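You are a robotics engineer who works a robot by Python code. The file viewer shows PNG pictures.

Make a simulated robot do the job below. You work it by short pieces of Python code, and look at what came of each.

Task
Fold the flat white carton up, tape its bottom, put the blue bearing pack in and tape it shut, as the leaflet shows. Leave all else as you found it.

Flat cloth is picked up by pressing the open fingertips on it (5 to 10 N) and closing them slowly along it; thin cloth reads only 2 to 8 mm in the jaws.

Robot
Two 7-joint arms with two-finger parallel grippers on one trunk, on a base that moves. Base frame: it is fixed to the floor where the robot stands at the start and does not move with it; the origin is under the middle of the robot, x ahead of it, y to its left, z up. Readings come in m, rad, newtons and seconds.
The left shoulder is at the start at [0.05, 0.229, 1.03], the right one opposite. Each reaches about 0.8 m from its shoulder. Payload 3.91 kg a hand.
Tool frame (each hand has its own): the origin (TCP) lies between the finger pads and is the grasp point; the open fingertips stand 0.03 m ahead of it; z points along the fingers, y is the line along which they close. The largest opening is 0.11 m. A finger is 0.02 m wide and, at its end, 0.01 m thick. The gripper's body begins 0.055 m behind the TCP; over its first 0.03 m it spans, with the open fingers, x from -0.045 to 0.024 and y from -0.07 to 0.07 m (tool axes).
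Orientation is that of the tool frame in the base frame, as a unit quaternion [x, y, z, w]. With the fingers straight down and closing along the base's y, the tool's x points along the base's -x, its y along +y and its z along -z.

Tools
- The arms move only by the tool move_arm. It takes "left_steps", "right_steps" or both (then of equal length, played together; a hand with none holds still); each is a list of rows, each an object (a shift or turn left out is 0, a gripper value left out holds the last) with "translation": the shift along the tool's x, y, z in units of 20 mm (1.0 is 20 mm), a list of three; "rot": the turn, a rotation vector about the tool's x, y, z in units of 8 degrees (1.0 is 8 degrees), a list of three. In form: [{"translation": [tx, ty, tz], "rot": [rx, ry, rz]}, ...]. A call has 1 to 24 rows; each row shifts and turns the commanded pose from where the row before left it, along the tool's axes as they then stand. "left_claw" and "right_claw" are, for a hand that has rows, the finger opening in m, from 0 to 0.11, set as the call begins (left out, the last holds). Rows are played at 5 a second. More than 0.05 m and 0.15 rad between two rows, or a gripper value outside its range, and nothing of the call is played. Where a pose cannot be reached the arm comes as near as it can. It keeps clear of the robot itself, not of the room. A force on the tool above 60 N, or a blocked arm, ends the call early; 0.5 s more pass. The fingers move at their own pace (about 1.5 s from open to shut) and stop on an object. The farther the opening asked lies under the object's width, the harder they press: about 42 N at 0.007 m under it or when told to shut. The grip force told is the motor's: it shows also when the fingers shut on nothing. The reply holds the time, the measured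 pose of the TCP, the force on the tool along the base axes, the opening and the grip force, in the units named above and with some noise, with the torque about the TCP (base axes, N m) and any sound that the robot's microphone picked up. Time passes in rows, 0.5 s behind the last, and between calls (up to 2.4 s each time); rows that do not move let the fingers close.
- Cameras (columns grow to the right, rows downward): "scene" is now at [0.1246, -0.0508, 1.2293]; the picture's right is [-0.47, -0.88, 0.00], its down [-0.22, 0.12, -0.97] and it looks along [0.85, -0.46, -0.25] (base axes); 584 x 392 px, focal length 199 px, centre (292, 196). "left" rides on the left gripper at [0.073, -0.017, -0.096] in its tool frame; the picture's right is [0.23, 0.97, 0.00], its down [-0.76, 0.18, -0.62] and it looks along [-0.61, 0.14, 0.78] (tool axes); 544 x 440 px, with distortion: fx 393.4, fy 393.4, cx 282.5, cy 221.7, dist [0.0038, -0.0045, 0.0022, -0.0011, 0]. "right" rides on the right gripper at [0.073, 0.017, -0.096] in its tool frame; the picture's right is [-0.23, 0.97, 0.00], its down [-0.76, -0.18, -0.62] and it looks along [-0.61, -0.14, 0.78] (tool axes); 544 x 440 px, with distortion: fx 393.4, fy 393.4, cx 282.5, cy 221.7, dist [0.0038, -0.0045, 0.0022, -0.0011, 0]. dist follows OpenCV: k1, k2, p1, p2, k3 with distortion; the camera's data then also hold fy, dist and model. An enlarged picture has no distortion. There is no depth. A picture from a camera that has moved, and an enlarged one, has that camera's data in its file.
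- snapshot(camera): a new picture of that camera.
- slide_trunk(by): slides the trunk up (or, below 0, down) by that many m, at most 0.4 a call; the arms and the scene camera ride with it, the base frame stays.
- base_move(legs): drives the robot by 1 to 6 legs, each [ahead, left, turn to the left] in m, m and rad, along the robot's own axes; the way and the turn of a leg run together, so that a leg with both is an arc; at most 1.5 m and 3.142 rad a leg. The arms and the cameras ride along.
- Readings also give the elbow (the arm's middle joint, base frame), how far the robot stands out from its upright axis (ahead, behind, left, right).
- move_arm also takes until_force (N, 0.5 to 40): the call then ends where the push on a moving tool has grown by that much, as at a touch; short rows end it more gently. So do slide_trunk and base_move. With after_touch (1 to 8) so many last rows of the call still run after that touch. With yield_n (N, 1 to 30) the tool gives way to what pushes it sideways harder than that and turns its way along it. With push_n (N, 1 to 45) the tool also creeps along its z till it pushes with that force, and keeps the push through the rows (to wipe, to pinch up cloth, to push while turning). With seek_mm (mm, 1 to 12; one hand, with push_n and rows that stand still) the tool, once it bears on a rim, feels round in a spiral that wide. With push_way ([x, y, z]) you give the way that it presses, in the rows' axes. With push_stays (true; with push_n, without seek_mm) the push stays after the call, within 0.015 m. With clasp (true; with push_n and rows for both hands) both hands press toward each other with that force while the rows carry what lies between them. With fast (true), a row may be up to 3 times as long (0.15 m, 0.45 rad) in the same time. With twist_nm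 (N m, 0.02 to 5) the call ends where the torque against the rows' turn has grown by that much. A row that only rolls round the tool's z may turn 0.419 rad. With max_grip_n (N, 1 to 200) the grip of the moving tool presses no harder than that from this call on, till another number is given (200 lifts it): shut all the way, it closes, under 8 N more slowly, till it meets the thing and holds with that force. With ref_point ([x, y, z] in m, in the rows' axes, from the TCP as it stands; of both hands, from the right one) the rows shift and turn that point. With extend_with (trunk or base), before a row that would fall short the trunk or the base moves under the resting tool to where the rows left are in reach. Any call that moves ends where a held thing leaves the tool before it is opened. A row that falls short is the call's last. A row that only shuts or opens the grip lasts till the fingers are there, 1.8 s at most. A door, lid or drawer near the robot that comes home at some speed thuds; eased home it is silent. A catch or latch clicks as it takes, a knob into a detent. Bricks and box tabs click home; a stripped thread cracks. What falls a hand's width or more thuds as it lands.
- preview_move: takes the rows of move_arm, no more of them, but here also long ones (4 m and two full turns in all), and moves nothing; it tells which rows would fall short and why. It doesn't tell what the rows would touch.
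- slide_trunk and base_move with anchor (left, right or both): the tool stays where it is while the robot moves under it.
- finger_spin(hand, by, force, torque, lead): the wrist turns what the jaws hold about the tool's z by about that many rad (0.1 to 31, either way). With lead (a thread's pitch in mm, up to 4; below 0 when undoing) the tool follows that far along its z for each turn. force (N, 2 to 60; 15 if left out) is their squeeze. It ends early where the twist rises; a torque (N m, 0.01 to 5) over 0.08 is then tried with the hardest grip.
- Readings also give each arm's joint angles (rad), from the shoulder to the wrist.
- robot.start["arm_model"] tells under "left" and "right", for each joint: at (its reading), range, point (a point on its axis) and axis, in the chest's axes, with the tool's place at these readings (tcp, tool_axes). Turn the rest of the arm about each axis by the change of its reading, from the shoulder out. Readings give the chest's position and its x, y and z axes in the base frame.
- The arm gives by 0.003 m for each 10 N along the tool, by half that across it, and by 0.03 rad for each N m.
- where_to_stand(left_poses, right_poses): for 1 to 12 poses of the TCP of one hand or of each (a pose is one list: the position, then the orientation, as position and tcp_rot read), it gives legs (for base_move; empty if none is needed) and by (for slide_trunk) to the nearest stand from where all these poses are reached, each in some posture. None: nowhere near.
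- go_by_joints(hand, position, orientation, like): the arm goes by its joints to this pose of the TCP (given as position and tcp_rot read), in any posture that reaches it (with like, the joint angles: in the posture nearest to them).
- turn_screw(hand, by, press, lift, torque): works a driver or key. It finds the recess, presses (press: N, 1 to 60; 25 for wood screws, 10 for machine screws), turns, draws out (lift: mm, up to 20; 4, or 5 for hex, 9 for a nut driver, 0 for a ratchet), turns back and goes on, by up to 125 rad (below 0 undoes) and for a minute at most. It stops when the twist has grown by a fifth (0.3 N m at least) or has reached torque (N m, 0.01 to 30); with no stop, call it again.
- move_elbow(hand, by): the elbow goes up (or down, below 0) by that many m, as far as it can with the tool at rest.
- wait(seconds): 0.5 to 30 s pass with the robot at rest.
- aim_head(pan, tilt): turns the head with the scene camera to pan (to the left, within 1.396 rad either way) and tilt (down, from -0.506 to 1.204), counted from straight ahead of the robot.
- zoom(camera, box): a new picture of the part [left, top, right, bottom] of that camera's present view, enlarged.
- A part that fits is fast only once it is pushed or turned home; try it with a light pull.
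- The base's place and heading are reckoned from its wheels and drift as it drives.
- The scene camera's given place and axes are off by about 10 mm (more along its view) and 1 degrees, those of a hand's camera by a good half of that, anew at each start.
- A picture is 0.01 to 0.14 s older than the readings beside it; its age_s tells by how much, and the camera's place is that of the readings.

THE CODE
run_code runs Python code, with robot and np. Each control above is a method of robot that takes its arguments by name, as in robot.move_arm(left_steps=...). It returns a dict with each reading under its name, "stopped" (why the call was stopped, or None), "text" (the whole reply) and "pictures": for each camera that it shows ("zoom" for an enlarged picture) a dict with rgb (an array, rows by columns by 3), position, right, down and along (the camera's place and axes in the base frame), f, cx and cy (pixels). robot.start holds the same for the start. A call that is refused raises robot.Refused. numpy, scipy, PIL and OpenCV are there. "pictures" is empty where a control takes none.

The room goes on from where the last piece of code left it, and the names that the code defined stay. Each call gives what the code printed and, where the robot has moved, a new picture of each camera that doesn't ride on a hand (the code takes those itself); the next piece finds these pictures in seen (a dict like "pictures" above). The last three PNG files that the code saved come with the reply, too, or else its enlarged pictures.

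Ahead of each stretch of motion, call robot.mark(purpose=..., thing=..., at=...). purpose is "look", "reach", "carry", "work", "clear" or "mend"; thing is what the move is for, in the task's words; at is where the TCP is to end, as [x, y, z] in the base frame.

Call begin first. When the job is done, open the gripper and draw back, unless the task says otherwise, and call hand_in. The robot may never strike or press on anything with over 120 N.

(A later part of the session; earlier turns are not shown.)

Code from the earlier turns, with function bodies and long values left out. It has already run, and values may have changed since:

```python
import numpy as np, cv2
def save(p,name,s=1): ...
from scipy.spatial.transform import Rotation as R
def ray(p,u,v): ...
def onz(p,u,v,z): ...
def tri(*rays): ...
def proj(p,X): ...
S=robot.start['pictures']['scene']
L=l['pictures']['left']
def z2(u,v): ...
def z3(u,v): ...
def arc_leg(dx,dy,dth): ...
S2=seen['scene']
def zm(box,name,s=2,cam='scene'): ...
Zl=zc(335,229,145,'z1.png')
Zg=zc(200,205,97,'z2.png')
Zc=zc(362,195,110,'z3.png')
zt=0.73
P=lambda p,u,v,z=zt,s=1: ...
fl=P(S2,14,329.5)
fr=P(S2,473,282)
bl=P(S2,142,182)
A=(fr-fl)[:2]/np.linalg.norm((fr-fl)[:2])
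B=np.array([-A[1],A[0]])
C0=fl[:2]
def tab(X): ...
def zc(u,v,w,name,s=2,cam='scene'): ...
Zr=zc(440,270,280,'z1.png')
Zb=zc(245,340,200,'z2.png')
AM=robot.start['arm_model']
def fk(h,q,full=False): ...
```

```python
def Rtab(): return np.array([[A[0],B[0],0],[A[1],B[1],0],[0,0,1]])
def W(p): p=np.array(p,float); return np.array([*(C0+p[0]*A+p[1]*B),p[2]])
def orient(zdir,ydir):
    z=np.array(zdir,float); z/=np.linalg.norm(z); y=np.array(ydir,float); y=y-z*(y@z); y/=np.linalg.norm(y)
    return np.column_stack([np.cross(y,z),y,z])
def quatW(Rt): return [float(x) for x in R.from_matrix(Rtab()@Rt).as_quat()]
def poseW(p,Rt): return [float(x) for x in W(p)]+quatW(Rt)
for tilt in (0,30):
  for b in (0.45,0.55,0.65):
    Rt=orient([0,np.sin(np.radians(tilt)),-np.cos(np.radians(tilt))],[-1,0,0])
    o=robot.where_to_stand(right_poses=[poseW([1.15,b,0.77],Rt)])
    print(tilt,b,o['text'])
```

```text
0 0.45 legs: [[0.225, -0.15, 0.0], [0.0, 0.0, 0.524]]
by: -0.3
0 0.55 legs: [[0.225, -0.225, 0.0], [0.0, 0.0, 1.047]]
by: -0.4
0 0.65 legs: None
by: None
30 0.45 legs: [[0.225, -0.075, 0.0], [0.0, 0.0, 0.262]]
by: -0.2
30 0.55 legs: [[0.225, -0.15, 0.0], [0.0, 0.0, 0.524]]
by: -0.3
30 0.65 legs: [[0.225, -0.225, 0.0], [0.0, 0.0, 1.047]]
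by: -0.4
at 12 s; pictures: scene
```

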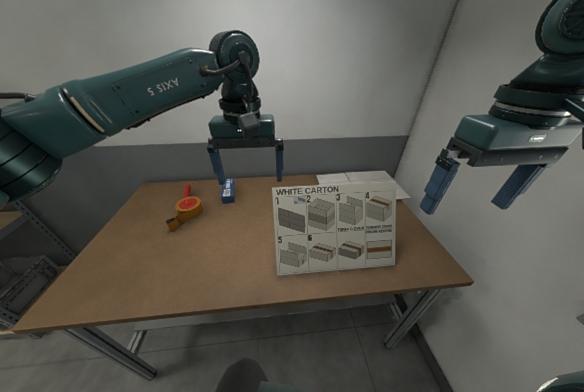

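```python
def state():
    return robot.snapshot(camera='scene')
def tool(o,h):
    return np.array(o[h+'_position']),R.from_quat(o[h+'_tcp_rot']).as_matrix()
o=state(); print([k for k in o.keys()])
st=robot.wait.__doc__ if hasattr(robot.wait,'__doc__') else None
print(o['text'])
print(tri(ray(S,250+209/12.98,170+150/12.98),ray(Zl,78/2,61/2)),tri(ray(S,250+738/12.98,170+53/12.98),ray(Zl,1075/2,7/2)))
print(tab(tri(ray(S,250+209/12.98,170+150/12.98),ray(Zl,78/2,61/2))[0]),tab(tri(ray(S,250+738/12.98,170+53/12.98),ray(Zl,1075/2,7/2))[0]))
print(tab(P(Zl,120,771,zt,2)),tab(P(Zl,1067,685,zt,2)))
print(tri(ray(S,*z2(505,495)),ray(Zl,60,385.5)),tri(ray(S,*z2(856,314)),ray(Zl,533.5,342.5)))
```

```text
['stopped', 'text', 'taken', 'pictures']
taken
(array([ 1.1113, -0.4202,  1.0406]), [0.0015723493456093218, 0.0015723493456092433]) (array([ 1.3078, -0.8051,  1.0253]), [0.004964102213690815, 0.004964102213690622])
[0.7898 0.2097 1.0406] [1.221  0.2396 1.0253]
[0.787  0.0932 0.73  ] [1.2382 0.0921 0.73  ]
(array([ 0.98  , -0.4737,  0.7732]), [0.0007110942450698715, 0.0007110942450700347]) (array([ 1.1585, -0.866 ,  0.7593]), [0.003785749600607378, 0.003785749600606831])
at 12 s; pictures: none, as the robot has not moved
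```

```python
def snap(c,name=None,s=2):
    p=robot.snapshot(camera=c)['pictures'][c]
    if name: save(p,name,s)
    return p
L2=snap('left','l.png'); R2=snap('right','r.png'); S2=snap('scene','s.png')
```

```text
at 12 s; pictures: l.png, r.png, s.png
```

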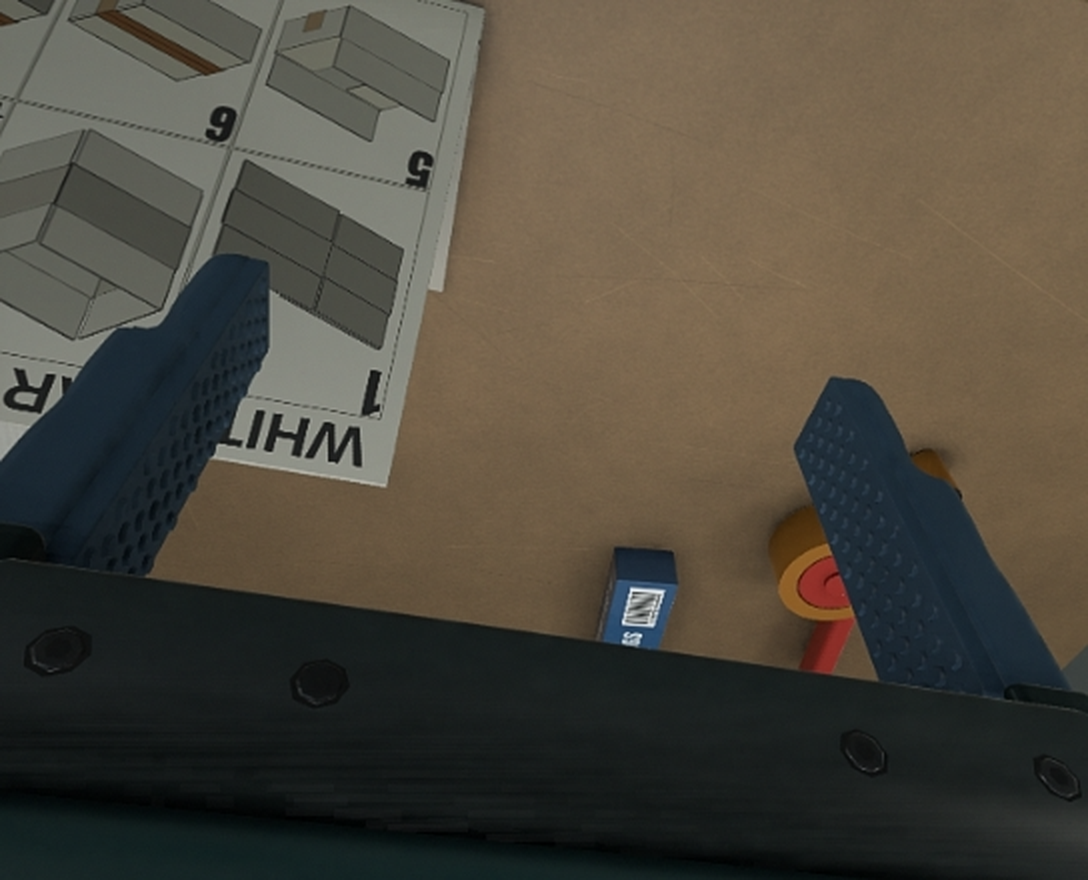

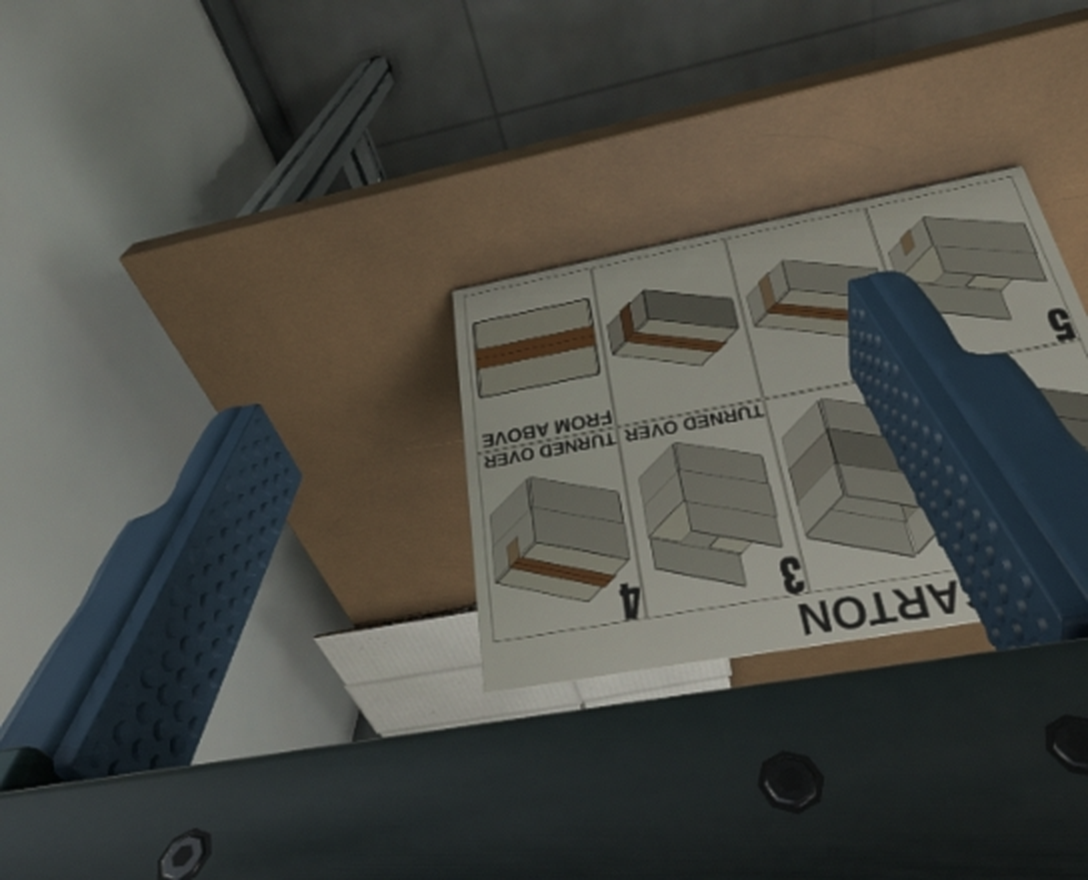

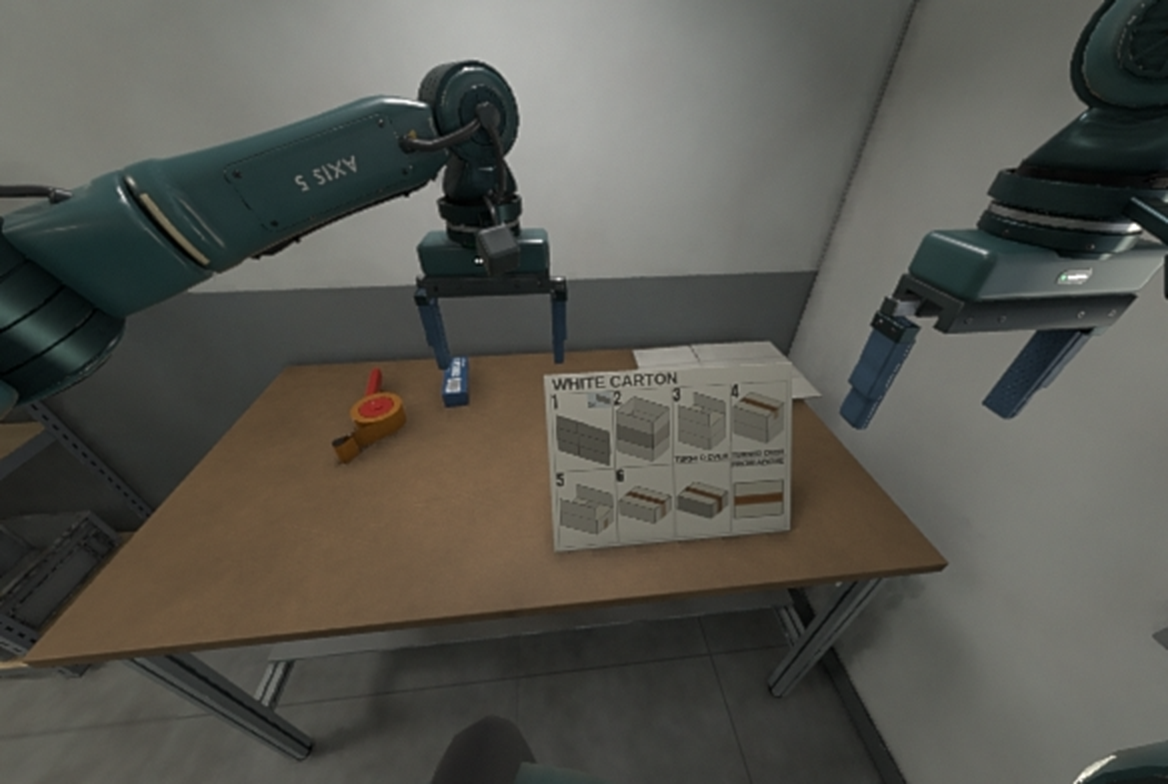

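```python
from scipy.optimize import least_squares
CAL={'scene':np.zeros(6),'left':np.zeros(6),'right':np.zeros(6)}
def fix(p,c,cal=None):
    e=(cal or CAL)[c]; M=np.column_stack([p['right'],p['down'],p['along']])
    M=R.from_matrix(M).as_matrix()
    M2=M@R.from_rotvec(e[3:]).as_matrix()
    q=dict(p); q['position']=np.array(p['position'])+M@e[:3]; q['right'],q['down'],q['along']=M2.T; return q
def projd(p,X):
    X=np.array(X,float)-np.array(p['position']); x=(X@p['right'])/(X@p['along']); y=(X@p['down'])/(X@p['along'])
    if p.get('dist') is not None:
        k1,k2,p1,p2,k3=p['dist']; r2=x*x+y*y; f=1+k1*r2+k2*r2*r2
        x,y=x*f+2*p1*x*y+p2*(r2+2*x*x), y*f+p1*(r2+2*y*y)+2*p2*x*y
    return np.array([p['cx']+p['f']*x,p['cy']+p['f']*y]).T
last=dict(left_position=[0.9569,-0.4534,1.2042],left_tcp_rot=[-0.2,0.98,0,0],right_position=[0.936,-0.8252,1.2413],right_tcp_rot=[-0.2,0.98,0,0])
for h,p in(('left',L2),('right',R2)):
    t,Rt=tool(last,h)
    print(h,[(sx,sy,(projd(p,t+Rt@[sx*0.01,sy*0.055,0.03])*2).round()) for sx in(1,-1) for sy in(1,-1)])
    print('  scene',[(sx,sy,(projd(S2,t+Rt@[sx*0.01,sy*0.055,0.03])*2).round(1)) for sx in(1,-1) for sy in(1,-1)])
Zf1=zc(250,160,100,'z1.png'); Zf2=zc(468,190,120,'z2.png')
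for Z,h,n in((Zf1,'left','z1.png'),(Zf2,'right','z2.png')):
    im=cv2.resize(Z['rgb'],None,fx=2,fy=2,interpolation=cv2.INTER_CUBIC); t,Rt=tool(last,h)
    for sx in(1,-1):
        for sy in(1,-1):
            u,v=projd(Z,t+Rt@[sx*0.01,sy*0.055,0.03])*2; cv2.circle(im,(int(u),int(v)),3,(255,0,0),-1); print(h,sx,sy,round(u),round(v))
    save(im,n)
```

```text
left [(1, 1, array([858., 343.])), (1, -1, array([255., 213.])), (-1, 1, array([813., 425.])), (-1, -1, array([256., 315.]))]
  scene [(1, 1, array([459., 367.])), (1, -1, array([564.3, 361.2])), (-1, 1, array([461.7, 356.8])), (-1, -1, array([563.2, 351.4]))]
right [(1, 1, array([870., 223.])), (1, -1, array([266., 349.])), (-1, 1, array([869., 324.])), (-1, -1, array([311., 431.]))]
  scene [(1, 1, array([884.4, 424.1])), (1, -1, array([1021.7,  414.3])), (-1, 1, array([866.2, 406.8])), (-1, -1, array([997.1, 397.9]))]
left 1 1 345 666
left 1 -1 959 632
left -1 1 361 606
left -1 -1 953 575
right 1 1 333 607
right 1 -1 1001 559
right -1 1 245 522
right -1 -1 881 479
at 12 s; pictures: z1.png, z2.png
```

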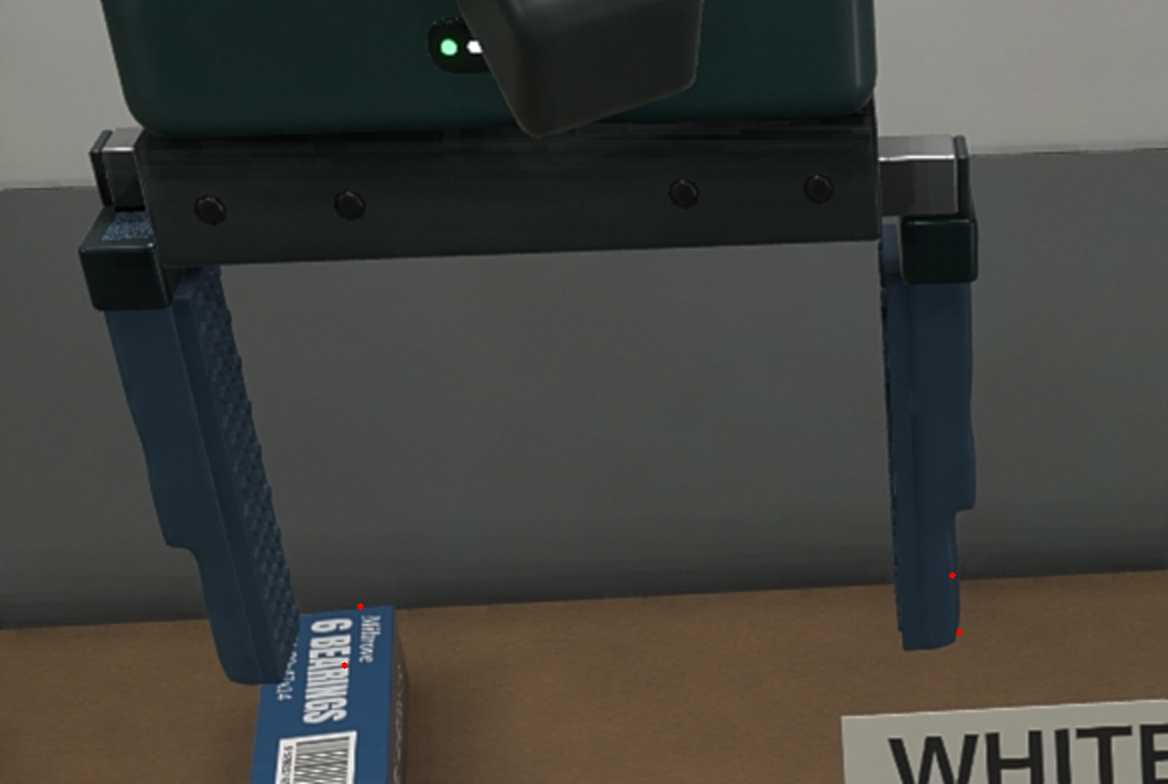

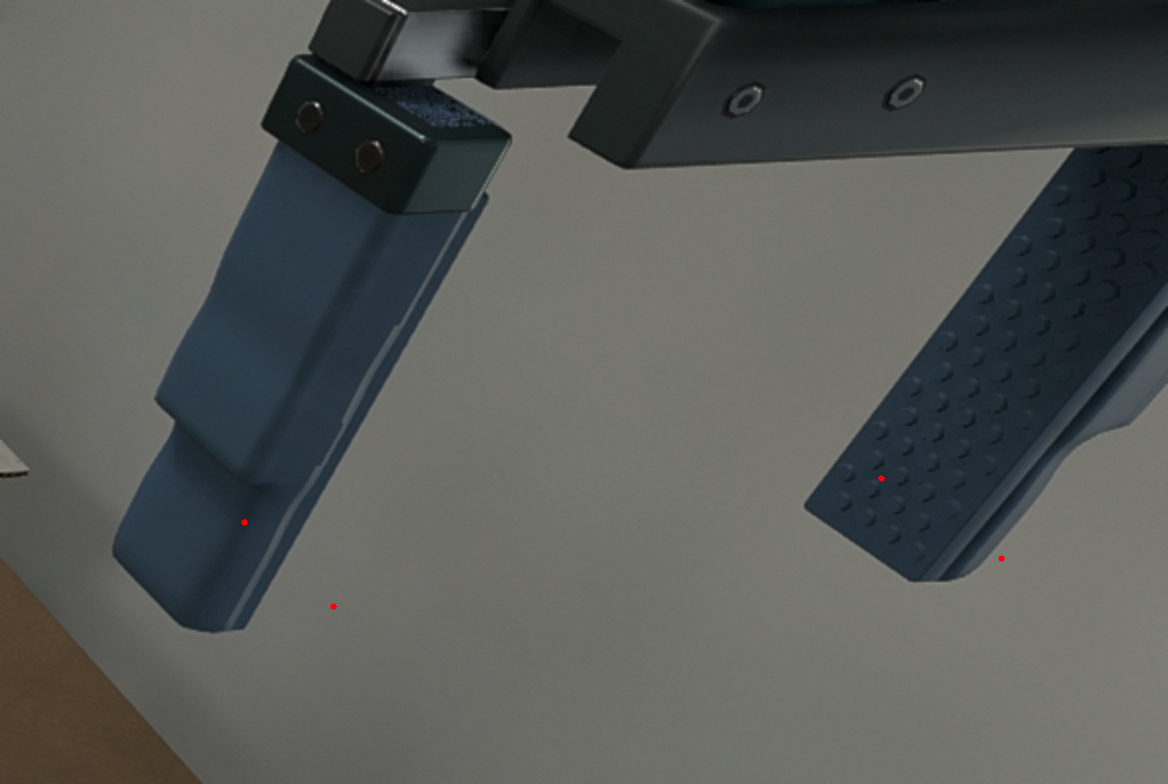

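```python
OBS=[]  # (cam, picture, point name or fixed xyz, uv in px of that picture, sigma px)
def ob(c,p,X,u,v,s=2,sig=1.0): OBS.append((c,{k:w for k,w in p.items() if k!='rgb'},X,np.array([(u+0.5)/s-0.5,(v+0.5)/s-0.5]),sig))
def ft(h,sx,sy,st=last,op=0.11): t,Rt=tool(st,h); return t+Rt@[sx*0.01,sy*op/2,0.03]
for (sx,sy),uv in {(1,1):(283,683),(-1,1):(299,618),(1,-1):(903,648)}.items(): ob('scene',Zf1,ft('left',sx,sy),*uv,sig=4)
for (sx,sy),uv in {(1,1):(244,628),(1,-1):(913,580),(-1,-1):(805,506)}.items(): ob('scene',Zf2,ft('right',sx,sy),*uv,sig=4)
for (sx,sy),uv in {(1,1):(833,377),(-1,1):(794,448),(1,-1):(268,262),(-1,-1):(268,352)}.items(): ob('left',L2,ft('left',sx,sy),*uv,sig=2.5)
for (sx,sy),uv in {(1,1):(850,282),(-1,1):(851,372),(1,-1):(260,404),(-1,-1):(303,477)}.items(): ob('right',R2,ft('right',sx,sy),*uv,sig=2.5)
ob('left',L2,'lBL',483,8);ob('right',R2,'lBL',1021,167);ob('scene',Zl,'lBL',120,769,sig=2)
ob('left',L2,'lTL',386,487);ob('scene',Zl,'lTL',78,61,sig=2)
ob('right',R2,'lBR',453,291);ob('scene',Zl,'lBR',1067,683,sig=2)
ob('right',R2,'lTR',485,691);ob('scene',Zl,'lTR',1075,7,sig=2)
ob('right',R2,'tFR',122,258);ob('scene',Zr,'tFR',727,441)
ob('right',R2,'cFR',314,637);ob('scene',Zc,'cFR',1103,426,sig=2)
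ob('left',L2,'p1',613,548);ob('scene',Zg,'p1',997,362,sig=3)
ob('left',L2,'p2',673,551);ob('scene',Zg,'p2',856,379,sig=3)
ob('left',L2,'p3',677,584);ob('scene',Zg,'p3',836,300,sig=3)
ob('right',R2,'foot',378,66,sig=3);ob('scene',Zr,'foot',370,708,sig=4)
ob('scene',S2,'tFL',23,662);ob('scene',S2,'tBL',284,365)
ob('scene',Zc,'tE',1005,447,sig=3);ob('right',R2,'tE',356,624,sig=8)
def solve(extra=None,verbose=True):
    names=sorted({o[2] for o in OBS if isinstance(o[2],str)})
    x0=[]
    for n in names:
        rs=[ray(fix(o[1],o[0]),*o[3]) for o in OBS if isinstance(o[2],str) and o[2]==n]
        x0+=list(tri(*rs)[0]) if len(rs)>1 else list(rs[0][0]+rs[0][1]*(zt-rs[0][0][2])/rs[0][1][2])
    cams=['scene','left','right']
    def unpack(x): return {c:x[6*i:6*i+6] for i,c in enumerate(cams)},{n:x[18+3*i:21+3*i] for i,n in enumerate(names)}
    def res(x):
        cal,pts=unpack(x); r=[]
        for c,p,X,uv,sig in OBS:
            r+=list((projd(fix(p,c,cal),pts[X] if isinstance(X,str) else X)-uv)/sig)
        for c,k in zip(cams,(1,.6,.6)): r+=list(cal[c]/(k*np.array([.007,.007,.012,.012,.012,.012])))
        if extra: r+=list(extra(pts))
        return np.array(r)
    s=least_squares(res,np.r_[np.concatenate([CAL[c] for c in cams]),x0],x_scale=0.01)
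    cal,pts=unpack(s.x)
    if verbose: print('cost',s.cost,len(s.fun),cal)
    return cal,pts,s
def ex1(p):
    z=p['tFR'][2]
    return [(p[n][2]-z-dz)/0.001 for n,dz in(('tFL',0),('tBL',0),('p1',0),('p2',0),('tE',0),('lBL',0.003),('lBR',0.003))]+[(p['lTL'][2]-p['lTR'][2])/0.001,p['foot'][2]/0.01,(p['tFR']-p['tFL'])@(p['tBL']-p['tFL'])/0.003,(p['tFR']-p['tFL'])@(p['tE']-p['tFR'])/0.002]
cal,pts,s=solve(ex1)
for n in pts: print(n,pts[n])
print(s.fun.round(1))
```

```text
cost 10.192856889541474 107 {'scene': array([ 0.0097, -0.0009, -0.001 ,  0.0048,  0.0041, -0.0045]), 'left': array([ 0.0004, -0.0049, -0.0093,  0.0033,  0.006 ,  0.0034]), 'right': array([ 0.0028, -0.0086, -0.0031,  0.0033, -0.0029,  0.0042])}
cFR [ 1.5968 -0.9905  0.7834]
foot [ 1.1972 -1.0744 -0.0001]
lBL [ 0.9854 -0.4876  0.7793]
lBR [ 1.1508 -0.8748  0.7794]
lTL [ 1.124  -0.4268  1.0404]
lTR [ 1.2878 -0.8138  1.0405]
p1 [ 1.2991 -0.1386  0.7763]
p2 [ 1.2692 -0.0894  0.7763]
p3 [ 1.2724 -0.0872  0.8146]
tBL [1.2949 0.4497 0.7765]
tE [ 1.5766 -0.9476  0.7762]
tFL [0.6135 0.1547 0.7762]
tFR [ 1.1662 -1.1251  0.7763]
[-0.  -0.4  0.3  0.3 -0.6  0.1  1.   0.   0.2  0.4 -0.6 -0.4  0.1 -0.2 -0.1  0.7 -0.  -0.6 -0.1  0.  -0.2 -0.5 -0.1  0.5  0.1 -0.7  0.5  0.1  0.1  0.1  0.2
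 -0.   0.5  0.1 -0.1 -0.1 -0.3 -0.2 -0.2  0.1 -0.2  0.2 -0.   0.4 -0.1  0.6 -0.2 -0.3 -0.3 -0.3 -0.  -0.1 -0.  -0.1  0.3 -0.3  0.3 -0.5 -0.   0.  -0.   0.
  0.1  0.   0.1  0.   0.  -0.   0.  -0.  -0.4 -0.   0.8  0.7  0.4 -0.3 -0.1  0.   1.4 -0.1 -0.1  0.4  0.3 -0.4  0.1 -1.2 -1.3  0.5  0.8  0.5  0.7 -2.1 -0.4
  0.5 -0.4  0.6 -0.1  0.2 -0.   0.  -0.1 -0.   0.1 -0.  -0.  -0.3 -0.2]
at 12 s; pictures: none, as the robot has not moved
```

```python
CAL.update(cal); zt=0.776
C0=pts['tFL'][:2].copy(); A=(pts['tFR']-pts['tFL'])[:2]; A/=np.linalg.norm(A); B=np.array([-A[1],A[0]])
print('heading of B',np.arctan2(B[1],B[0]))
for n in pts: print(n,tab(pts[n]))
def PT(p,c,u,v,z,s=2): return tab(onz(fix(p,c),(u+.5)/s-.5,(v+.5)/s-.5,z))
print('robot',tab(np.array([0.5148,-0.6797,0])))
for n,uv in dict(c_bl=(99,184),c_slot=(404,157),c_br=(827,134),c_fr=(1103,427),cr1=(907,214),cr2=(1006,319),slot2=(453,240),l1=(126,274)).items():
    print(n,PT(Zc,'scene',*uv,zt+0.007))
print('wall base',[PT(Zr,'scene',*uv,0) for uv in((575,783),(482,615))],[PT(Zr,'scene',*uv,0) for uv in((548,783),(465,640))],PT(R2,'right',272,160,0),PT(R2,'right',228,0,0))
print('leaflet base',PT(L2,'left',443,292,zt))
for n,(u,v,z) in dict(roller=(211,586,.052),roll=(440,372,.052),hend=(440,148,.04),blade=(300,552,.052),pk1=(836,300,.04),pk2=(982,282,.04),pk3=(990,72,.04),pk4=(856,379,0),pk5=(997,362,0)).items():
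    print(n,PT(Zg,'scene',u,v,zt+z))
# wall corner (vertical line) seen in S2: intersect with the back wall plane
for uv in((816,272),(790,345),(916,0)):
    o_,d_=ray(fix(S2,'scene'),uv[0]/2,uv[1]/2); ot=tab(o_); dt=Rtab().T@d_
    print([ (bb,(ot+dt*(bb-ot[1])/dt[1]).round(3)) for bb in(0.76,0.78,0.80)])
Zw=zc(400,300,100,'z1.png'); Zw2=zc(110,60,200,'z2.png',cam='right'); Zw3=zc(200,320,120,'z3.png',cam='right')
```

```text
heading of B 0.40772704161844225
cFR [1.4412 0.4486 0.7834]
foot [ 1.3598  0.0485 -0.0001]
lBL [0.7371 0.0867 0.7793]
lBR [1.1581 0.0851 0.7794]
lTL [0.7363 0.2382 1.0404]
lTR [1.1564 0.2351 1.0405]
p1 [0.5411 0.5131 0.7763]
p2 [0.4841 0.5052 0.7763]
p3 [0.4833 0.509  0.8146]
tBL [-0.0007  0.7426  0.7765]
tE [1.3938 0.4472 0.7762]
tFL [0.     0.     0.7762]
tFR [ 1.3941 -0.      0.7763]
robot [ 0.7269 -0.4214  0.    ]
c_bl [1.0016 0.7188 0.783 ]
c_slot [1.1843 0.7315 0.783 ]
c_br [1.443  0.7334 0.783 ]
c_fr [1.4411 0.448  0.783 ]
cr1 [1.445  0.6435 0.783 ]
cr2 [1.4442 0.5401 0.783 ]
slot2 [1.1827 0.642  0.783 ]
l1 [0.9971 0.6263 0.783 ]
wall base [array([ 1.5908, -0.0596,  0.    ]), array([1.5878, 0.1432, 0.    ])] [array([ 1.5548, -0.0558, -0.    ]), array([1.5423, 0.1142, 0.    ])] [1.5887 0.144  0.    ] [ 1.5431 -0.09    0.    ]
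leaflet base [0.7361 0.2798 0.776 ]
roller [0.3054 0.3472 0.828 ]
roll [0.3474 0.4596 0.828 ]
hend [0.2914 0.6371 0.816 ]
blade [0.3296 0.3617 0.828 ]
pk1 [0.4837 0.5073 0.816 ]
pk2 [0.5408 0.5138 0.816 ]
pk3 [0.5238 0.6779 0.816 ]
pk4 [0.4839 0.5057 0.776 ]
pk5 [0.5405 0.5114 0.776 ]
[(0.76, array([1.534, 0.76 , 0.993])), (0.78, array([1.549, 0.78 , 0.985])), (0.8, array([1.564, 0.8  , 0.977]))]
[(0.76, array([1.536, 0.76 , 0.749])), (0.78, array([1.551, 0.78 , 0.737])), (0.8, array([1.566, 0.8  , 0.724]))]
[(0.76, array([1.537, 0.76 , 1.561])), (0.78, array([1.552, 0.78 , 1.563])), (0.8, array([1.567, 0.8  , 1.566]))]
at 12 s; pictures: z1.png, z2.png, z3.png
```

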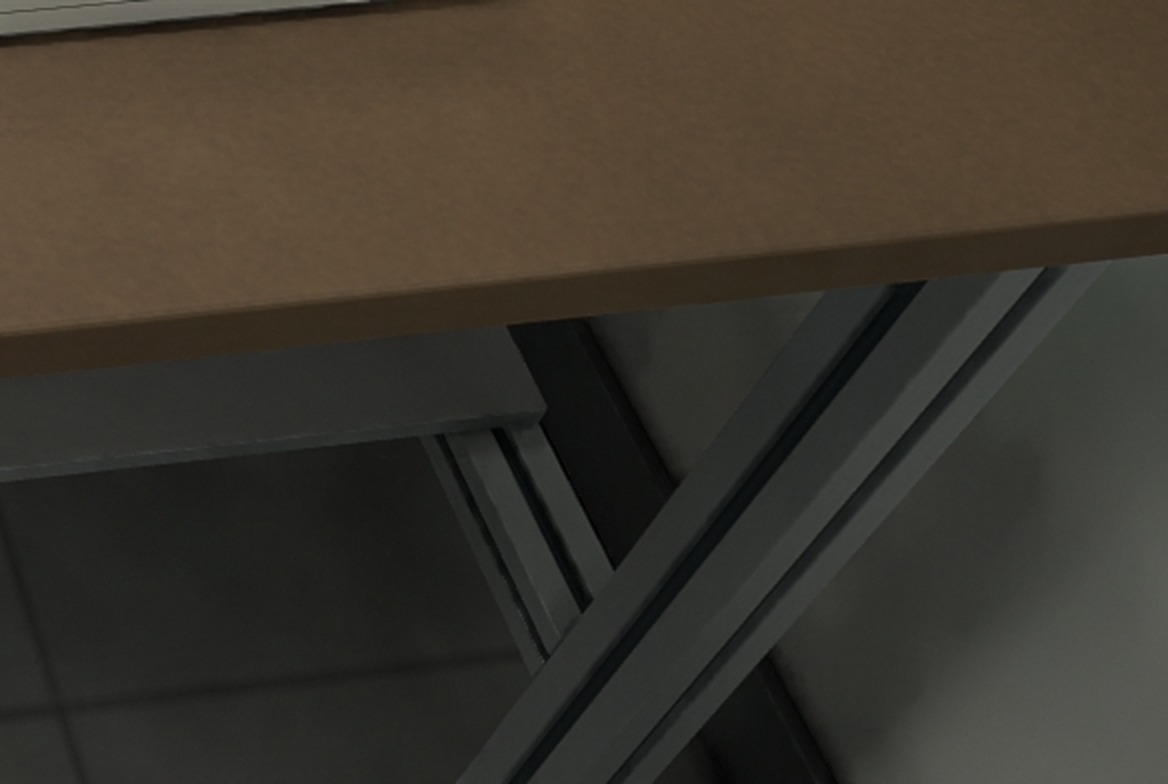

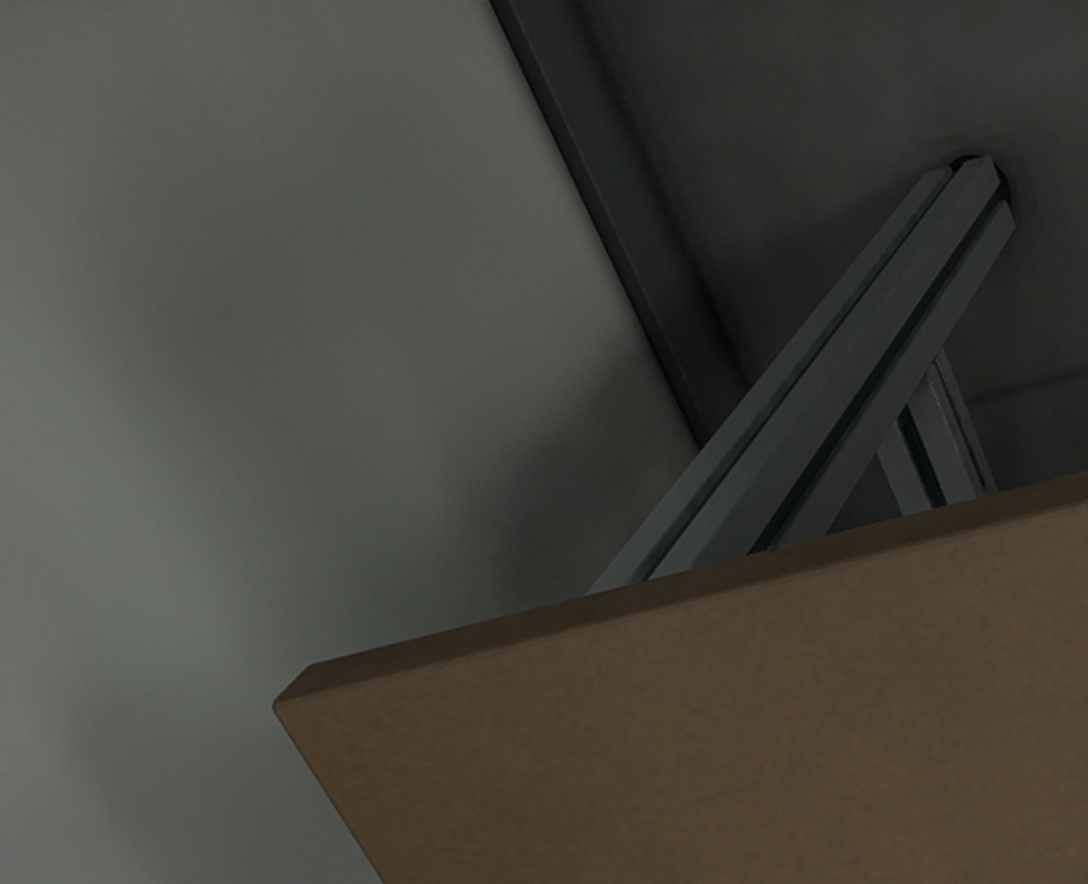

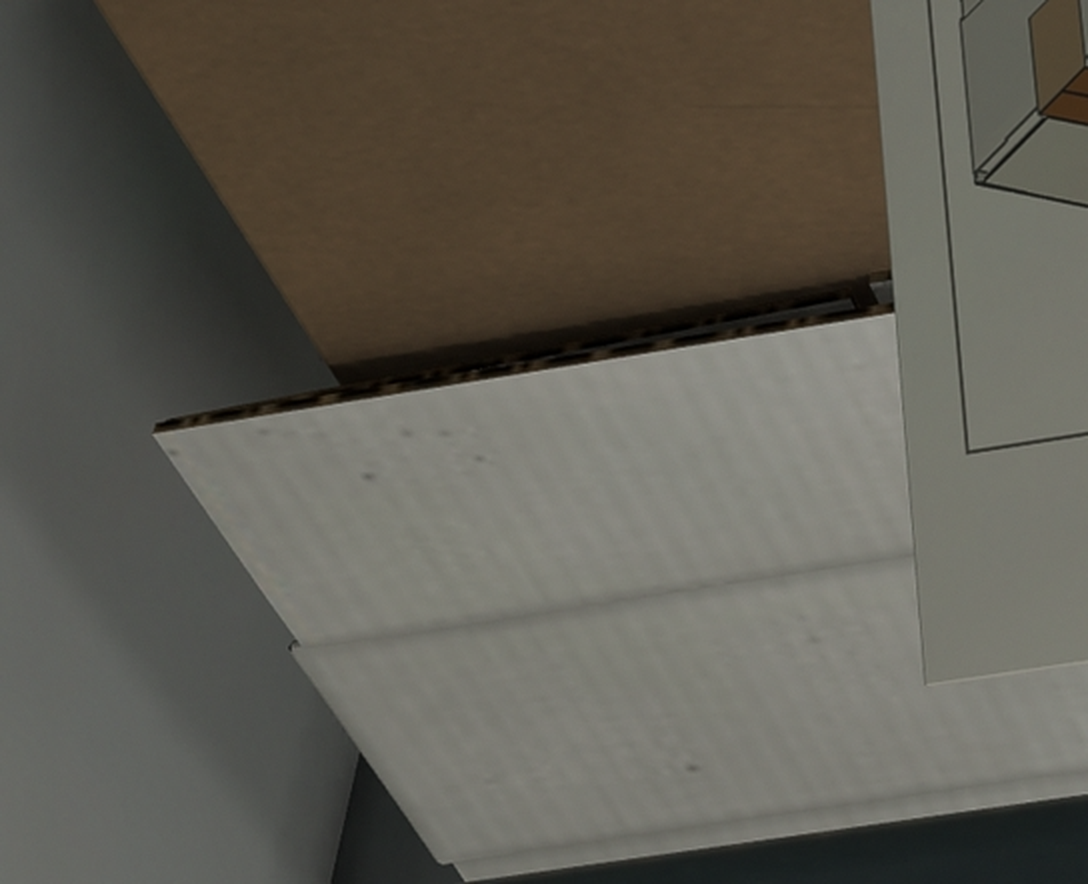

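```python
def chestT(stand,zc_):
    a,b,hd=stand  # hd: turn to the left from facing the table
    f=np.array([-np.sin(hd),np.cos(hd),0]); l_=np.array([-np.cos(hd),-np.sin(hd),0])
    return np.array([a,b,zc_]),np.column_stack([f,l_,[0,0,1]])
def ik(h,ch,p,Rt,q0,iters=200,wlim=0.02,elb=None):
    c,Rc=ch; pt=Rc.T@(np.array(p)-c); Rg=Rc.T@Rt; rg=np.array(AM[h]['range']); q=np.array(q0,float)
    mid=rg.mean(1); half=(rg[:,1]-rg[:,0])/2
    for it in range(iters):
        t,Rq,ps,ax=fk(h,q,True)
        e=np.r_[pt-t,0.3*R.from_matrix(Rg@Rq.T).as_rotvec()]
        if np.linalg.norm(e)<2e-5 and (it>15 or wlim==0): break
        J=np.vstack([np.cross(ax,t-ps).T,0.3*ax.T])
        Ji=J.T@np.linalg.inv(J@J.T+1e-4*np.eye(6))
        dq=Ji@e
        if it<15 and wlim>0: dq+=(np.eye(7)-Ji@J)@(-wlim*5*((q-mid)/half)**5)
        m=np.abs(dq).max()
        if m>0.3: dq*=0.3/m
        q=np.clip(q+dq,rg[:,0]+0.01,rg[:,1]-0.01)
    t,Rq,ps,ax=fk(h,q,True)
    err=np.linalg.norm(np.r_[pt-t,0.3*R.from_matrix(Rg@Rq.T).as_rotvec()])
    return q,err,c+ps@Rc.T
def margin(h,q):
    rg=np.array(AM[h]['range']); return np.minimum(q-rg[:,0],rg[:,1]-q)
def all_ik(h,ch,p,Rt,n=30,seed=0):
    rng=np.random.default_rng(seed); rg=np.array(AM[h]['range']); out=[]
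    for i in range(n):
        q,e,ps=ik(h,ch,p,Rt,rng.uniform(rg[:,0],rg[:,1]),iters=80)
        if e<1e-3: out.append((q,ps))
    return out
d2r=np.radians
def Rgrasp(pitch,yaw=0):
    z=np.array([-np.sin(d2r(yaw))*np.cos(d2r(pitch)),np.cos(d2r(yaw))*np.cos(d2r(pitch)),-np.sin(d2r(pitch))])
    y=np.array([-np.sin(d2r(yaw))*np.sin(d2r(pitch)),np.cos(d2r(yaw))*np.sin(d2r(pitch)),np.cos(d2r(pitch))])
    return orient(z,y)
print(Rgrasp(20))
print(robot.where_to_stand(right_poses=[poseW([1.424,0.48,0.785],Rgrasp(20)),poseW([1.424,0.40,0.80],Rgrasp(20))])['text'])
print(robot.where_to_stand(right_poses=[poseW([1.424,0.58,0.785],Rgrasp(20))])['text'])
print(robot.where_to_stand(right_poses=[poseW([1.424,0.53,0.785],Rgrasp(20))])['text'])
for st in ((1.03,-0.21,d2r(25)),):
    for q,ps in all_ik('right',chestT(st,1.248),[1.424,0.48,0.785],Rgrasp(20)): print(q.round(2),ps[3].round(3),margin('right',q).min().round(2))
```

```text
[[-1.      0.     -0.    ]
 [ 0.      0.342   0.9397]
 [ 0.      0.9397 -0.342 ]]
legs: [[0.225, -0.3, 0.0]]
by: -0.3
legs: [[0.225, -0.375, 0.0], [0.0, 0.0, 0.524]]
by: -0.3
legs: [[0.225, -0.3, 0.0], [0.0, 0.0, 0.262]]
by: -0.3
[ 0.1   0.58  0.26  0.76 -0.56  0.23  2.63] [1.356 0.047 0.995] 0.37
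[ 0.14  0.85 -0.48  0.76 -1.98 -0.32 -1.54] [1.403 0.071 1.042] 0.73
[ 0.75  0.98 -2.01  0.76 -1.   -0.72 -1.48] [1.39  0.146 1.105] 0.56
[ 0.11  0.57  0.29  0.76  2.52 -0.23 -0.47] [1.354 0.047 0.994] 0.34
[ 0.18  0.89 -0.61  0.76 -1.83 -0.36 -1.59] [1.407 0.078 1.05 ] 0.73
[ 0.18  0.89 -0.63  0.76  1.32  0.37  1.55] [1.407 0.079 1.051] 0.73
[ 0.12  0.54  0.38  0.76  2.3  -0.26 -0.35] [1.345 0.047 0.99 ] 0.56
[ 0.09  0.76 -0.18  0.76  0.67  0.24  1.84] [1.39  0.058 1.023] 0.73
[ 0.19  0.91 -0.67  0.76 -1.77 -0.38 -1.6 ] [1.408 0.081 1.054] 0.73
[ 0.09  0.75 -0.16  0.76 -2.52 -0.23 -1.28] [1.389 0.057 1.022] 0.35
[ 0.11  0.57  0.31  0.76 -0.67  0.24  2.71] [1.352 0.047 0.993] 0.3
[ 0.09  0.7  -0.03  0.76 -2.85 -0.21 -1.07] [1.38  0.053 1.013] 0.01
at 12 s; pictures: scene
```

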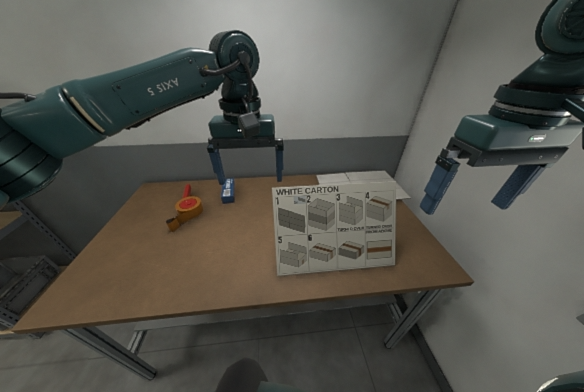

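```python
from scipy.interpolate import PchipInterpolator
from scipy.spatial.transform import Slerp
ST=dict(last); ST.update({'left_joint angles':[1.78,0.227,-1.4,1.295,-1.428,1.833,-2.037],'right_joint angles':[-0.075,2.204,0.424,2.079,2.271,-1.513,0.651],'chest position':[0.5124,-0.6747,1.2478],'chest axes':[[0.9199,0.3922,0],[-0.3922,0.9199,0],[0,0,1]],'robot x, y, heading':[0.5148,-0.6797,0.4]})
def upd(o):
    global LAST
    LAST=o
    for k,v in o.items():
        if k not in('pictures',): ST[k]=v
    return o
def cur(h):
    t,Rt=tool(ST,h); return tab(t),Rtab().T@Rt
def chest_now():
    M=np.array(ST['chest axes']).T; M=R.from_matrix(M).as_matrix()
    return tab(np.array(ST['chest position'])),Rtab().T@M
def stand_now():
    x,y,hd=ST['robot x, y, heading']; p=tab(np.array([x,y,0])); return p[0],p[1],hd-np.arctan2(B[1],B[0])
def rep(o=None,hs=('left','right')):
    o=o or ST
    print('t',o.get('time'),'stopped:',o.get('stopped'))
    for h in hs:
        p,Rt=cur(h)
        print(h,p.round(4),'z',Rt[:,2].round(3),'y',Rt[:,1].round(3),'F',(Rtab().T@np.array(ST[h+'_ft_force'])).round(1),'M',(Rtab().T@np.array(ST[h+'_torque'])).round(2),'open',ST[h+'_opening'],ST[h+'_grip_force'])
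        print('   q',ST[h+'_joint angles'],'elbow',tab(np.array(ST[h+'_elbow'])).round(3))
    known=('time:','left_position','left_tcp','left_ft_force:','left_torque:','left_opening','left_grip','left_joint','left_elbow','right_position','right_tcp','right_ft_force:','right_torque:','right_opening','right_grip','right_joint','right_elbow','trunk travel','robot x','stands out','chest ','head pan')
    for ln in o.get('text','').split('\n'):
        if not ln.startswith(known): print('   |',ln)
def curve(wps,ts=None,linear=False):
    n=len(wps); ts=np.arange(n) if ts is None else np.array(ts,float); ts=(ts-ts[0])/(ts[-1]-ts[0])
    Pp=np.array([w[0] for w in wps],float); sl=Slerp(ts,R.from_matrix([w[1] for w in wps]))
    if linear or n==2: f=lambda s: np.array([np.interp(s,ts,Pp[:,i]) for i in range(3)]).T
    else: f=PchipInterpolator(ts,Pp)
    return lambda s:(f(s),sl(np.clip(s,0,1)))
def sample(curves,v=0.04,w=0.125,ease=2.0,nmin=1,nmax=None):
    s=np.linspace(0,1,601); c=np.zeros(600)
    for cv in curves.values():
        p,r_=cv(s); c=np.maximum(c,np.maximum(np.linalg.norm(np.diff(p,axis=0),axis=1)/v,(r_[:-1].inv()*r_[1:]).magnitude()/w))
    c=np.maximum(c,1e-9); cum=np.r_[0,np.cumsum(c)]; N=max(nmin,int(np.ceil(cum[-1]+ease)))
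    k=np.arange(N)+0.5; wt=np.minimum(1,np.minimum(k,N-k)/max(ease,0.5)); u=np.r_[0,np.cumsum(wt)]; u/=u[-1]
    ss=np.interp(u*cum[-1],cum,s)
    return {h:list(zip(cv(ss)[0],cv(ss)[1].as_matrix())) for h,cv in curves.items()}
def torows(poses):
    rows=[]
    for (p0,R0),(p1,R1) in zip(poses[:-1],poses[1:]):
        rows.append({'translation':[float(x) for x in R0.T@(p1-p0)/0.02],'rot':[float(x) for x in R.from_matrix(R0.T@R1).as_rotvec()/d2r(8)]})
    return rows
def plan(left=None,right=None,ts=None,linear=False,start=None,**kw):
    cs={}
    for h,wp in(('left',left),('right',right)):
        if wp is None: continue
        if callable(wp): cs[h]=wp; continue
        s0=(start or {}).get(h) or cur(h); full=[s0]
        for p,Rt in wp: full.append((np.array(p,float) if p is not None else full[-1][0],Rt if Rt is not None else full[-1][1]))
        t_=ts.get(h) if isinstance(ts,dict) else ts
        cs[h]=curve(full,t_,linear)
    return sample(cs,**kw)
def simq(pl,ch=None,q0=None,show=True):
    out={}
    for h,poses in pl.items():
        q=np.array((q0 or {}).get(h,ST[h+'_joint angles'])); rec=[]
        for p,Rt in poses:
            q,e,ps=ik(h,ch or chest_now(),p,Rt,q,iters=40,wlim=0.01); rec.append((q.copy(),e,ps))
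        out[h]=rec
        if show:
            print(h,len(poses)-1,'rows; max err',round(max(r_[1] for r_ in rec),4),'min margin',round(min(margin(h,r_[0]).min() for r_ in rec),2),'q end',rec[-1][0].round(2),'elbow',rec[-1][2][3].round(3))
    return out
def preview(pl):
    a={}
    for h,poses in pl.items():
        if len(poses)>25: poses=[poses[i] for i in np.linspace(0,len(poses)-1,25).round().astype(int)]
        a[h+'_steps']=torows(poses)
    o=robot.preview_move(**a); print('preview:',o['text']); return o
CMD={}
def run(pl,lc=None,rc=None,hold=0,quiet=False,**kw):
    rows={h:torows(p)+[{'translation':[0,0,0],'rot':[0,0,0]}]*hold for h,p in pl.items()}
    n=len(next(iter(rows.values()))); k=int(np.ceil(n/24)); cuts=np.linspace(0,n,k+1).round().astype(int)
    for i in range(k):
        a={h+'_steps':r_[cuts[i]:cuts[i+1]] for h,r_ in rows.items()}
        if i==0:
            if lc is not None: a['left_claw']=float(lc)
            if rc is not None: a['right_claw']=float(rc)
        o=upd(robot.move_arm(**a,**kw))
        if o['stopped']: break
    for h in pl: CMD[h]=pl[h][-1] if not o['stopped'] else None
    if not quiet:
        rep(o,tuple(pl))
        for h in pl: print('  ',h,'off target',((cur(h)[0]-pl[h][-1][0])*1000).round(1),'mm',np.degrees(R.from_matrix(cur(h)[1]@pl[h][-1][1].T).as_rotvec()).round(1),'deg')
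    return o
def mark(purpose,thing,p): robot.mark(purpose=purpose,thing=thing,at=[float(x) for x in W(p)])
def carry_pose(pose,ch_from,ch_to):
    (c0,R0),(c1,R1)=ch_from,ch_to; return c1+R1@R0.T@(np.array(pose[0])-c0),R1@R0.T@pose[1]
print(stand_now(),cur('left'),cur('right'))
st1=(1.05,-0.215,d2r(25)); ch1=chestT(st1,1.248); ch0=chest_now()
preR=([1.39,0.26,0.95],Rgrasp(35))
tR=carry_pose(preR,ch1,ch0); print(tR)
chw=chestT((0.33,-0.27,0),1.248)
Lside=orient([1,0,0],[0,-1,0]); print(Lside)
preL=([0.06,0.10,1.12],orient([0.7,0,-0.7],[0,-1,0]))
tL=carry_pose(preL,chw,ch0); print(tL)
pl=plan(left=[tL],right=[tR]); sq=simq(pl); preview(pl)
```

```text
(np.float64(0.726851496115749), np.float64(-0.4214200630257328), np.float64(-0.007727041618442232)) (array([0.6944, 0.0742, 1.2042]), array([[-0.0051, -1.    ,  0.    ],
       [-1.    ,  0.0051,  0.    ],
       [ 0.    ,  0.    , -1.    ]])) (array([ 1.0274, -0.0924,  1.2413]), array([[-0.0051, -1.    ,  0.    ],
       [-1.    ,  0.0051,  0.    ],
       [ 0.    ,  0.    , -1.    ]]))
(array([ 1.2315, -0.1372,  0.9498]), array([[-0.9043,  0.2449,  0.3497],
       [ 0.4269,  0.5187,  0.7408],
       [ 0.    ,  0.8192, -0.5736]]))
[[-0.  0.  1.]
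 [ 0. -1.  0.]
 [ 1.  0.  0.]]
(array([ 0.4531, -0.0504,  1.1198]), array([[ 0.7071, -0.0047,  0.7071],
       [-0.0033, -1.    , -0.0033],
       [ 0.7071,  0.    , -0.7071]]))
left 20 rows; max err 0.0 min margin 0.24 q end [ 1.49  1.47 -1.46  1.99 -0.86  1.23 -1.17] elbow [ 0.186 -0.319  1.246]
right 20 rows; max err 0.0 min margin 0.06 q end [ 2.06  2.45 -2.49  2.24  0.2  -0.6   2.46] elbow [ 1.156 -0.571  1.126]
preview: every row is in reach
at 12 s; pictures: scene
```

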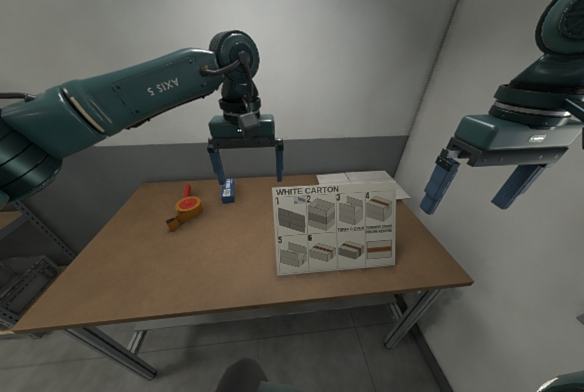

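```python
def show_ik(h,ch,p,Rt,n=40,top=6):
    so=all_ik(h,ch,p,Rt,n); so.sort(key=lambda s:-margin(h,s[0]).min()); seen_=[]
    for q,ps in so:
        if any(np.abs(q-k).max()<0.5 for k in seen_): continue
        seen_.append(q); print('  ',q.round(2),'elbow',ps[3].round(3),'m',margin(h,q).min().round(2))
        if len(seen_)>=top: break
    if not so: print('   none')
Rside=orient([-1,0,0],[0,1,0]); print(Rside)
print('pre');show_ik('right',ch1,*preR)
print('vert');show_ik('right',ch1,[1.40,0.42,1.10],Rgrasp(90))
print('vert work');show_ik('right',chw,[0.53,0.15,1.03],Rgrasp(90))
for zc_ in (1.248,1.1):
  for bb in(-0.27,-0.22):
    c_=chestT((0.33,bb,0),zc_); print('side',zc_,bb);show_ik('right',c_,[0.497,0.15,0.916],Rside,top=3); print('side end');show_ik('right',c_,[0.48,0.15,0.916],Rside,top=3)
```

```text
[[ 0.  0. -1.]
 [-0.  1.  0.]
 [ 1.  0.  0.]]
pre
   [-0.54  2.04 -0.84  2.24 -0.63 -1.07 -1.89] elbow [1.46  0.117 1.351] m 0.27
   [ 0.77  1.89 -1.81  2.24 -0.54 -0.78 -2.42] elbow [1.533 0.    1.302] m 0.27
   [-0.75  0.33  0.73  2.24  0.54 -0.78  1.75] elbow [ 1.417 -0.193  1.025] m 0.27
   [-0.63  0.21  0.79  2.24 -2.55  0.87 -1.58] elbow [ 1.377 -0.19   0.997] m 0.27
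   [ 0.03  1.91 -1.23  2.24  2.53  0.92  0.99] elbow [1.506 0.057 1.332] m 0.27
   [2.6  1.1  2.31 2.24 2.51 1.07 1.25] elbow [1.459 0.117 1.351] m 0.26
vert
   [ 1.97  0.2   1.94  1.23  1.03  1.31 -2.42] elbow [1.192 0.214 1.358] m 0.58
   [ 2.01  0.22  2.    1.23 -2.17 -1.27  0.74] elbow [1.198 0.211 1.367] m 0.57
   [-0.61  2.    0.26  1.23 -1.1   1.35 -1.34] elbow [1.45  0.129 1.348] m 0.55
   [-0.62  1.99  0.3   1.23  2.01 -1.36  1.81] elbow [1.453 0.129 1.343] m 0.53
   [ 1.88  1.35 -1.83  1.23 -1.52  1.64 -1.26] elbow [1.472 0.129 1.269] m 0.37
   [ 2.16  1.32 -2.2   1.23  1.72 -1.56  1.87] elbow [1.47  0.128 1.289] m 0.37
vert work
   [ 2.    0.77 -2.2   1.96 -1.4   1.17 -0.51] elbow [ 0.763 -0.002  1.334] m 0.37
   [ 1.95  0.79 -2.14  1.96  1.72 -1.21  2.64] elbow [ 0.768 -0.003  1.324] m 0.36
   [ 1.16  0.84 -1.16  1.96 -1.79  1.76 -0.52] elbow [ 0.777 -0.014  1.167] m 0.24
   [-1.03  2.44  0.8   1.96 -1.31  1.06 -0.53] elbow [ 0.748 -0.001  1.362] m 0.12
   [ 0.88  0.7  -0.8   1.96  1.17 -2.    2.54] elbow [ 0.748 -0.021  1.103] m 0.01
   [-0.91  2.56  0.62  1.96  1.96 -0.91  2.55] elbow [ 0.721 -0.001  1.397] m 0.01
side 1.248 -0.27
   [ 0.59  0.85 -1.15  1.28 -0.29  1.2  -2.12] elbow [ 0.779 -0.091  1.07 ] m 0.81
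   [ 0.22  0.52 -0.31  1.28 -0.98  1.46 -1.76] elbow [ 0.708 -0.141  0.987] m 0.54
   [ 1.27  0.76 -2.33  1.28 -2.59 -1.26  0.5 ] elbow [0.762 0.    1.166] m 0.23
side end
   [ 0.62  0.83 -1.2   1.3  -0.27  1.15 -2.13] elbow [ 0.776 -0.085  1.071] m 0.86
   [ 0.22  0.5  -0.32  1.3  -1.    1.43 -1.74] elbow [ 0.702 -0.141  0.984] m 0.58
   [ 1.28  0.73 -2.35  1.3  -2.55 -1.23  0.48] elbow [0.755 0.007 1.166] m 0.22
side 1.248 -0.22
   [ 0.39  0.93 -1.01  1.47 -0.36  1.13 -2.12] elbow [ 0.798 -0.084  1.069] m 0.88
   [ 0.04  0.56 -0.24  1.47 -0.98  1.43 -1.74] elbow [ 0.72  -0.141  0.984] m 0.58
   [ 1.24  0.89 -2.29  1.47 -2.67 -1.16  0.44] elbow [0.79  0.021 1.167] m 0.19
side end
   [ 0.43  0.92 -1.06  1.5  -0.34  1.08 -2.13] elbow [ 0.795 -0.078  1.068] m 0.87
   [ 0.04  0.54 -0.26  1.5  -1.    1.39 -1.73] elbow [ 0.714 -0.141  0.98 ] m 0.62
   [ 1.24  0.86 -2.3   1.5  -2.64 -1.13  0.42] elbow [0.784 0.029 1.167] m 0.23
side 1.1 -0.27
   [ 0.43  0.95 -0.62  1.7  -0.55  1.11 -1.6 ] elbow [ 0.804 -0.126  0.934] m 0.81
   [ 0.22  0.51 -0.05  1.7  -1.07  1.46 -1.26] elbow [ 0.709 -0.14   0.84 ] m 0.54
   [ 0.27  0.15  0.27  1.7   1.76 -1.82  2.01] elbow [ 0.61  -0.121  0.81 ] m 0.19
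side end
   [ 0.44  0.92 -0.65  1.72 -0.58  1.07 -1.58] elbow [ 0.799 -0.121  0.93 ] m 0.79
   [ 0.23  0.49 -0.08  1.72 -1.09  1.43 -1.25] elbow [ 0.703 -0.138  0.837] m 0.58
   [ 0.26  0.11  0.26  1.72  1.72 -1.81  2.02] elbow [ 0.597 -0.121  0.808] m 0.2
side 1.1 -0.22
   [ 0.22  1.04 -0.51  1.89 -0.53  1.05 -1.64] elbow [ 0.822 -0.117  0.944] m 0.63
   [ 0.05  0.49  0.06  1.89 -1.09  1.48 -1.21] elbow [ 0.705 -0.137  0.828] m 0.53
   [ 0.11  0.15  0.31  1.89  1.82 -1.81  2.05] elbow [ 0.612 -0.116  0.799] m 0.2
side end
   [ 0.25  1.02 -0.55  1.91 -0.56  1.   -1.62] elbow [ 0.818 -0.111  0.939] m 0.61
   [ 0.05  0.47  0.02  1.91 -1.12  1.44 -1.2 ] elbow [ 0.7   -0.135  0.826] m 0.57
   [ 0.11  0.11  0.28  1.91  1.77 -1.8   2.06] elbow [ 0.599 -0.117  0.797] m 0.21
at 12 s; pictures: none, as the robot has not moved
```

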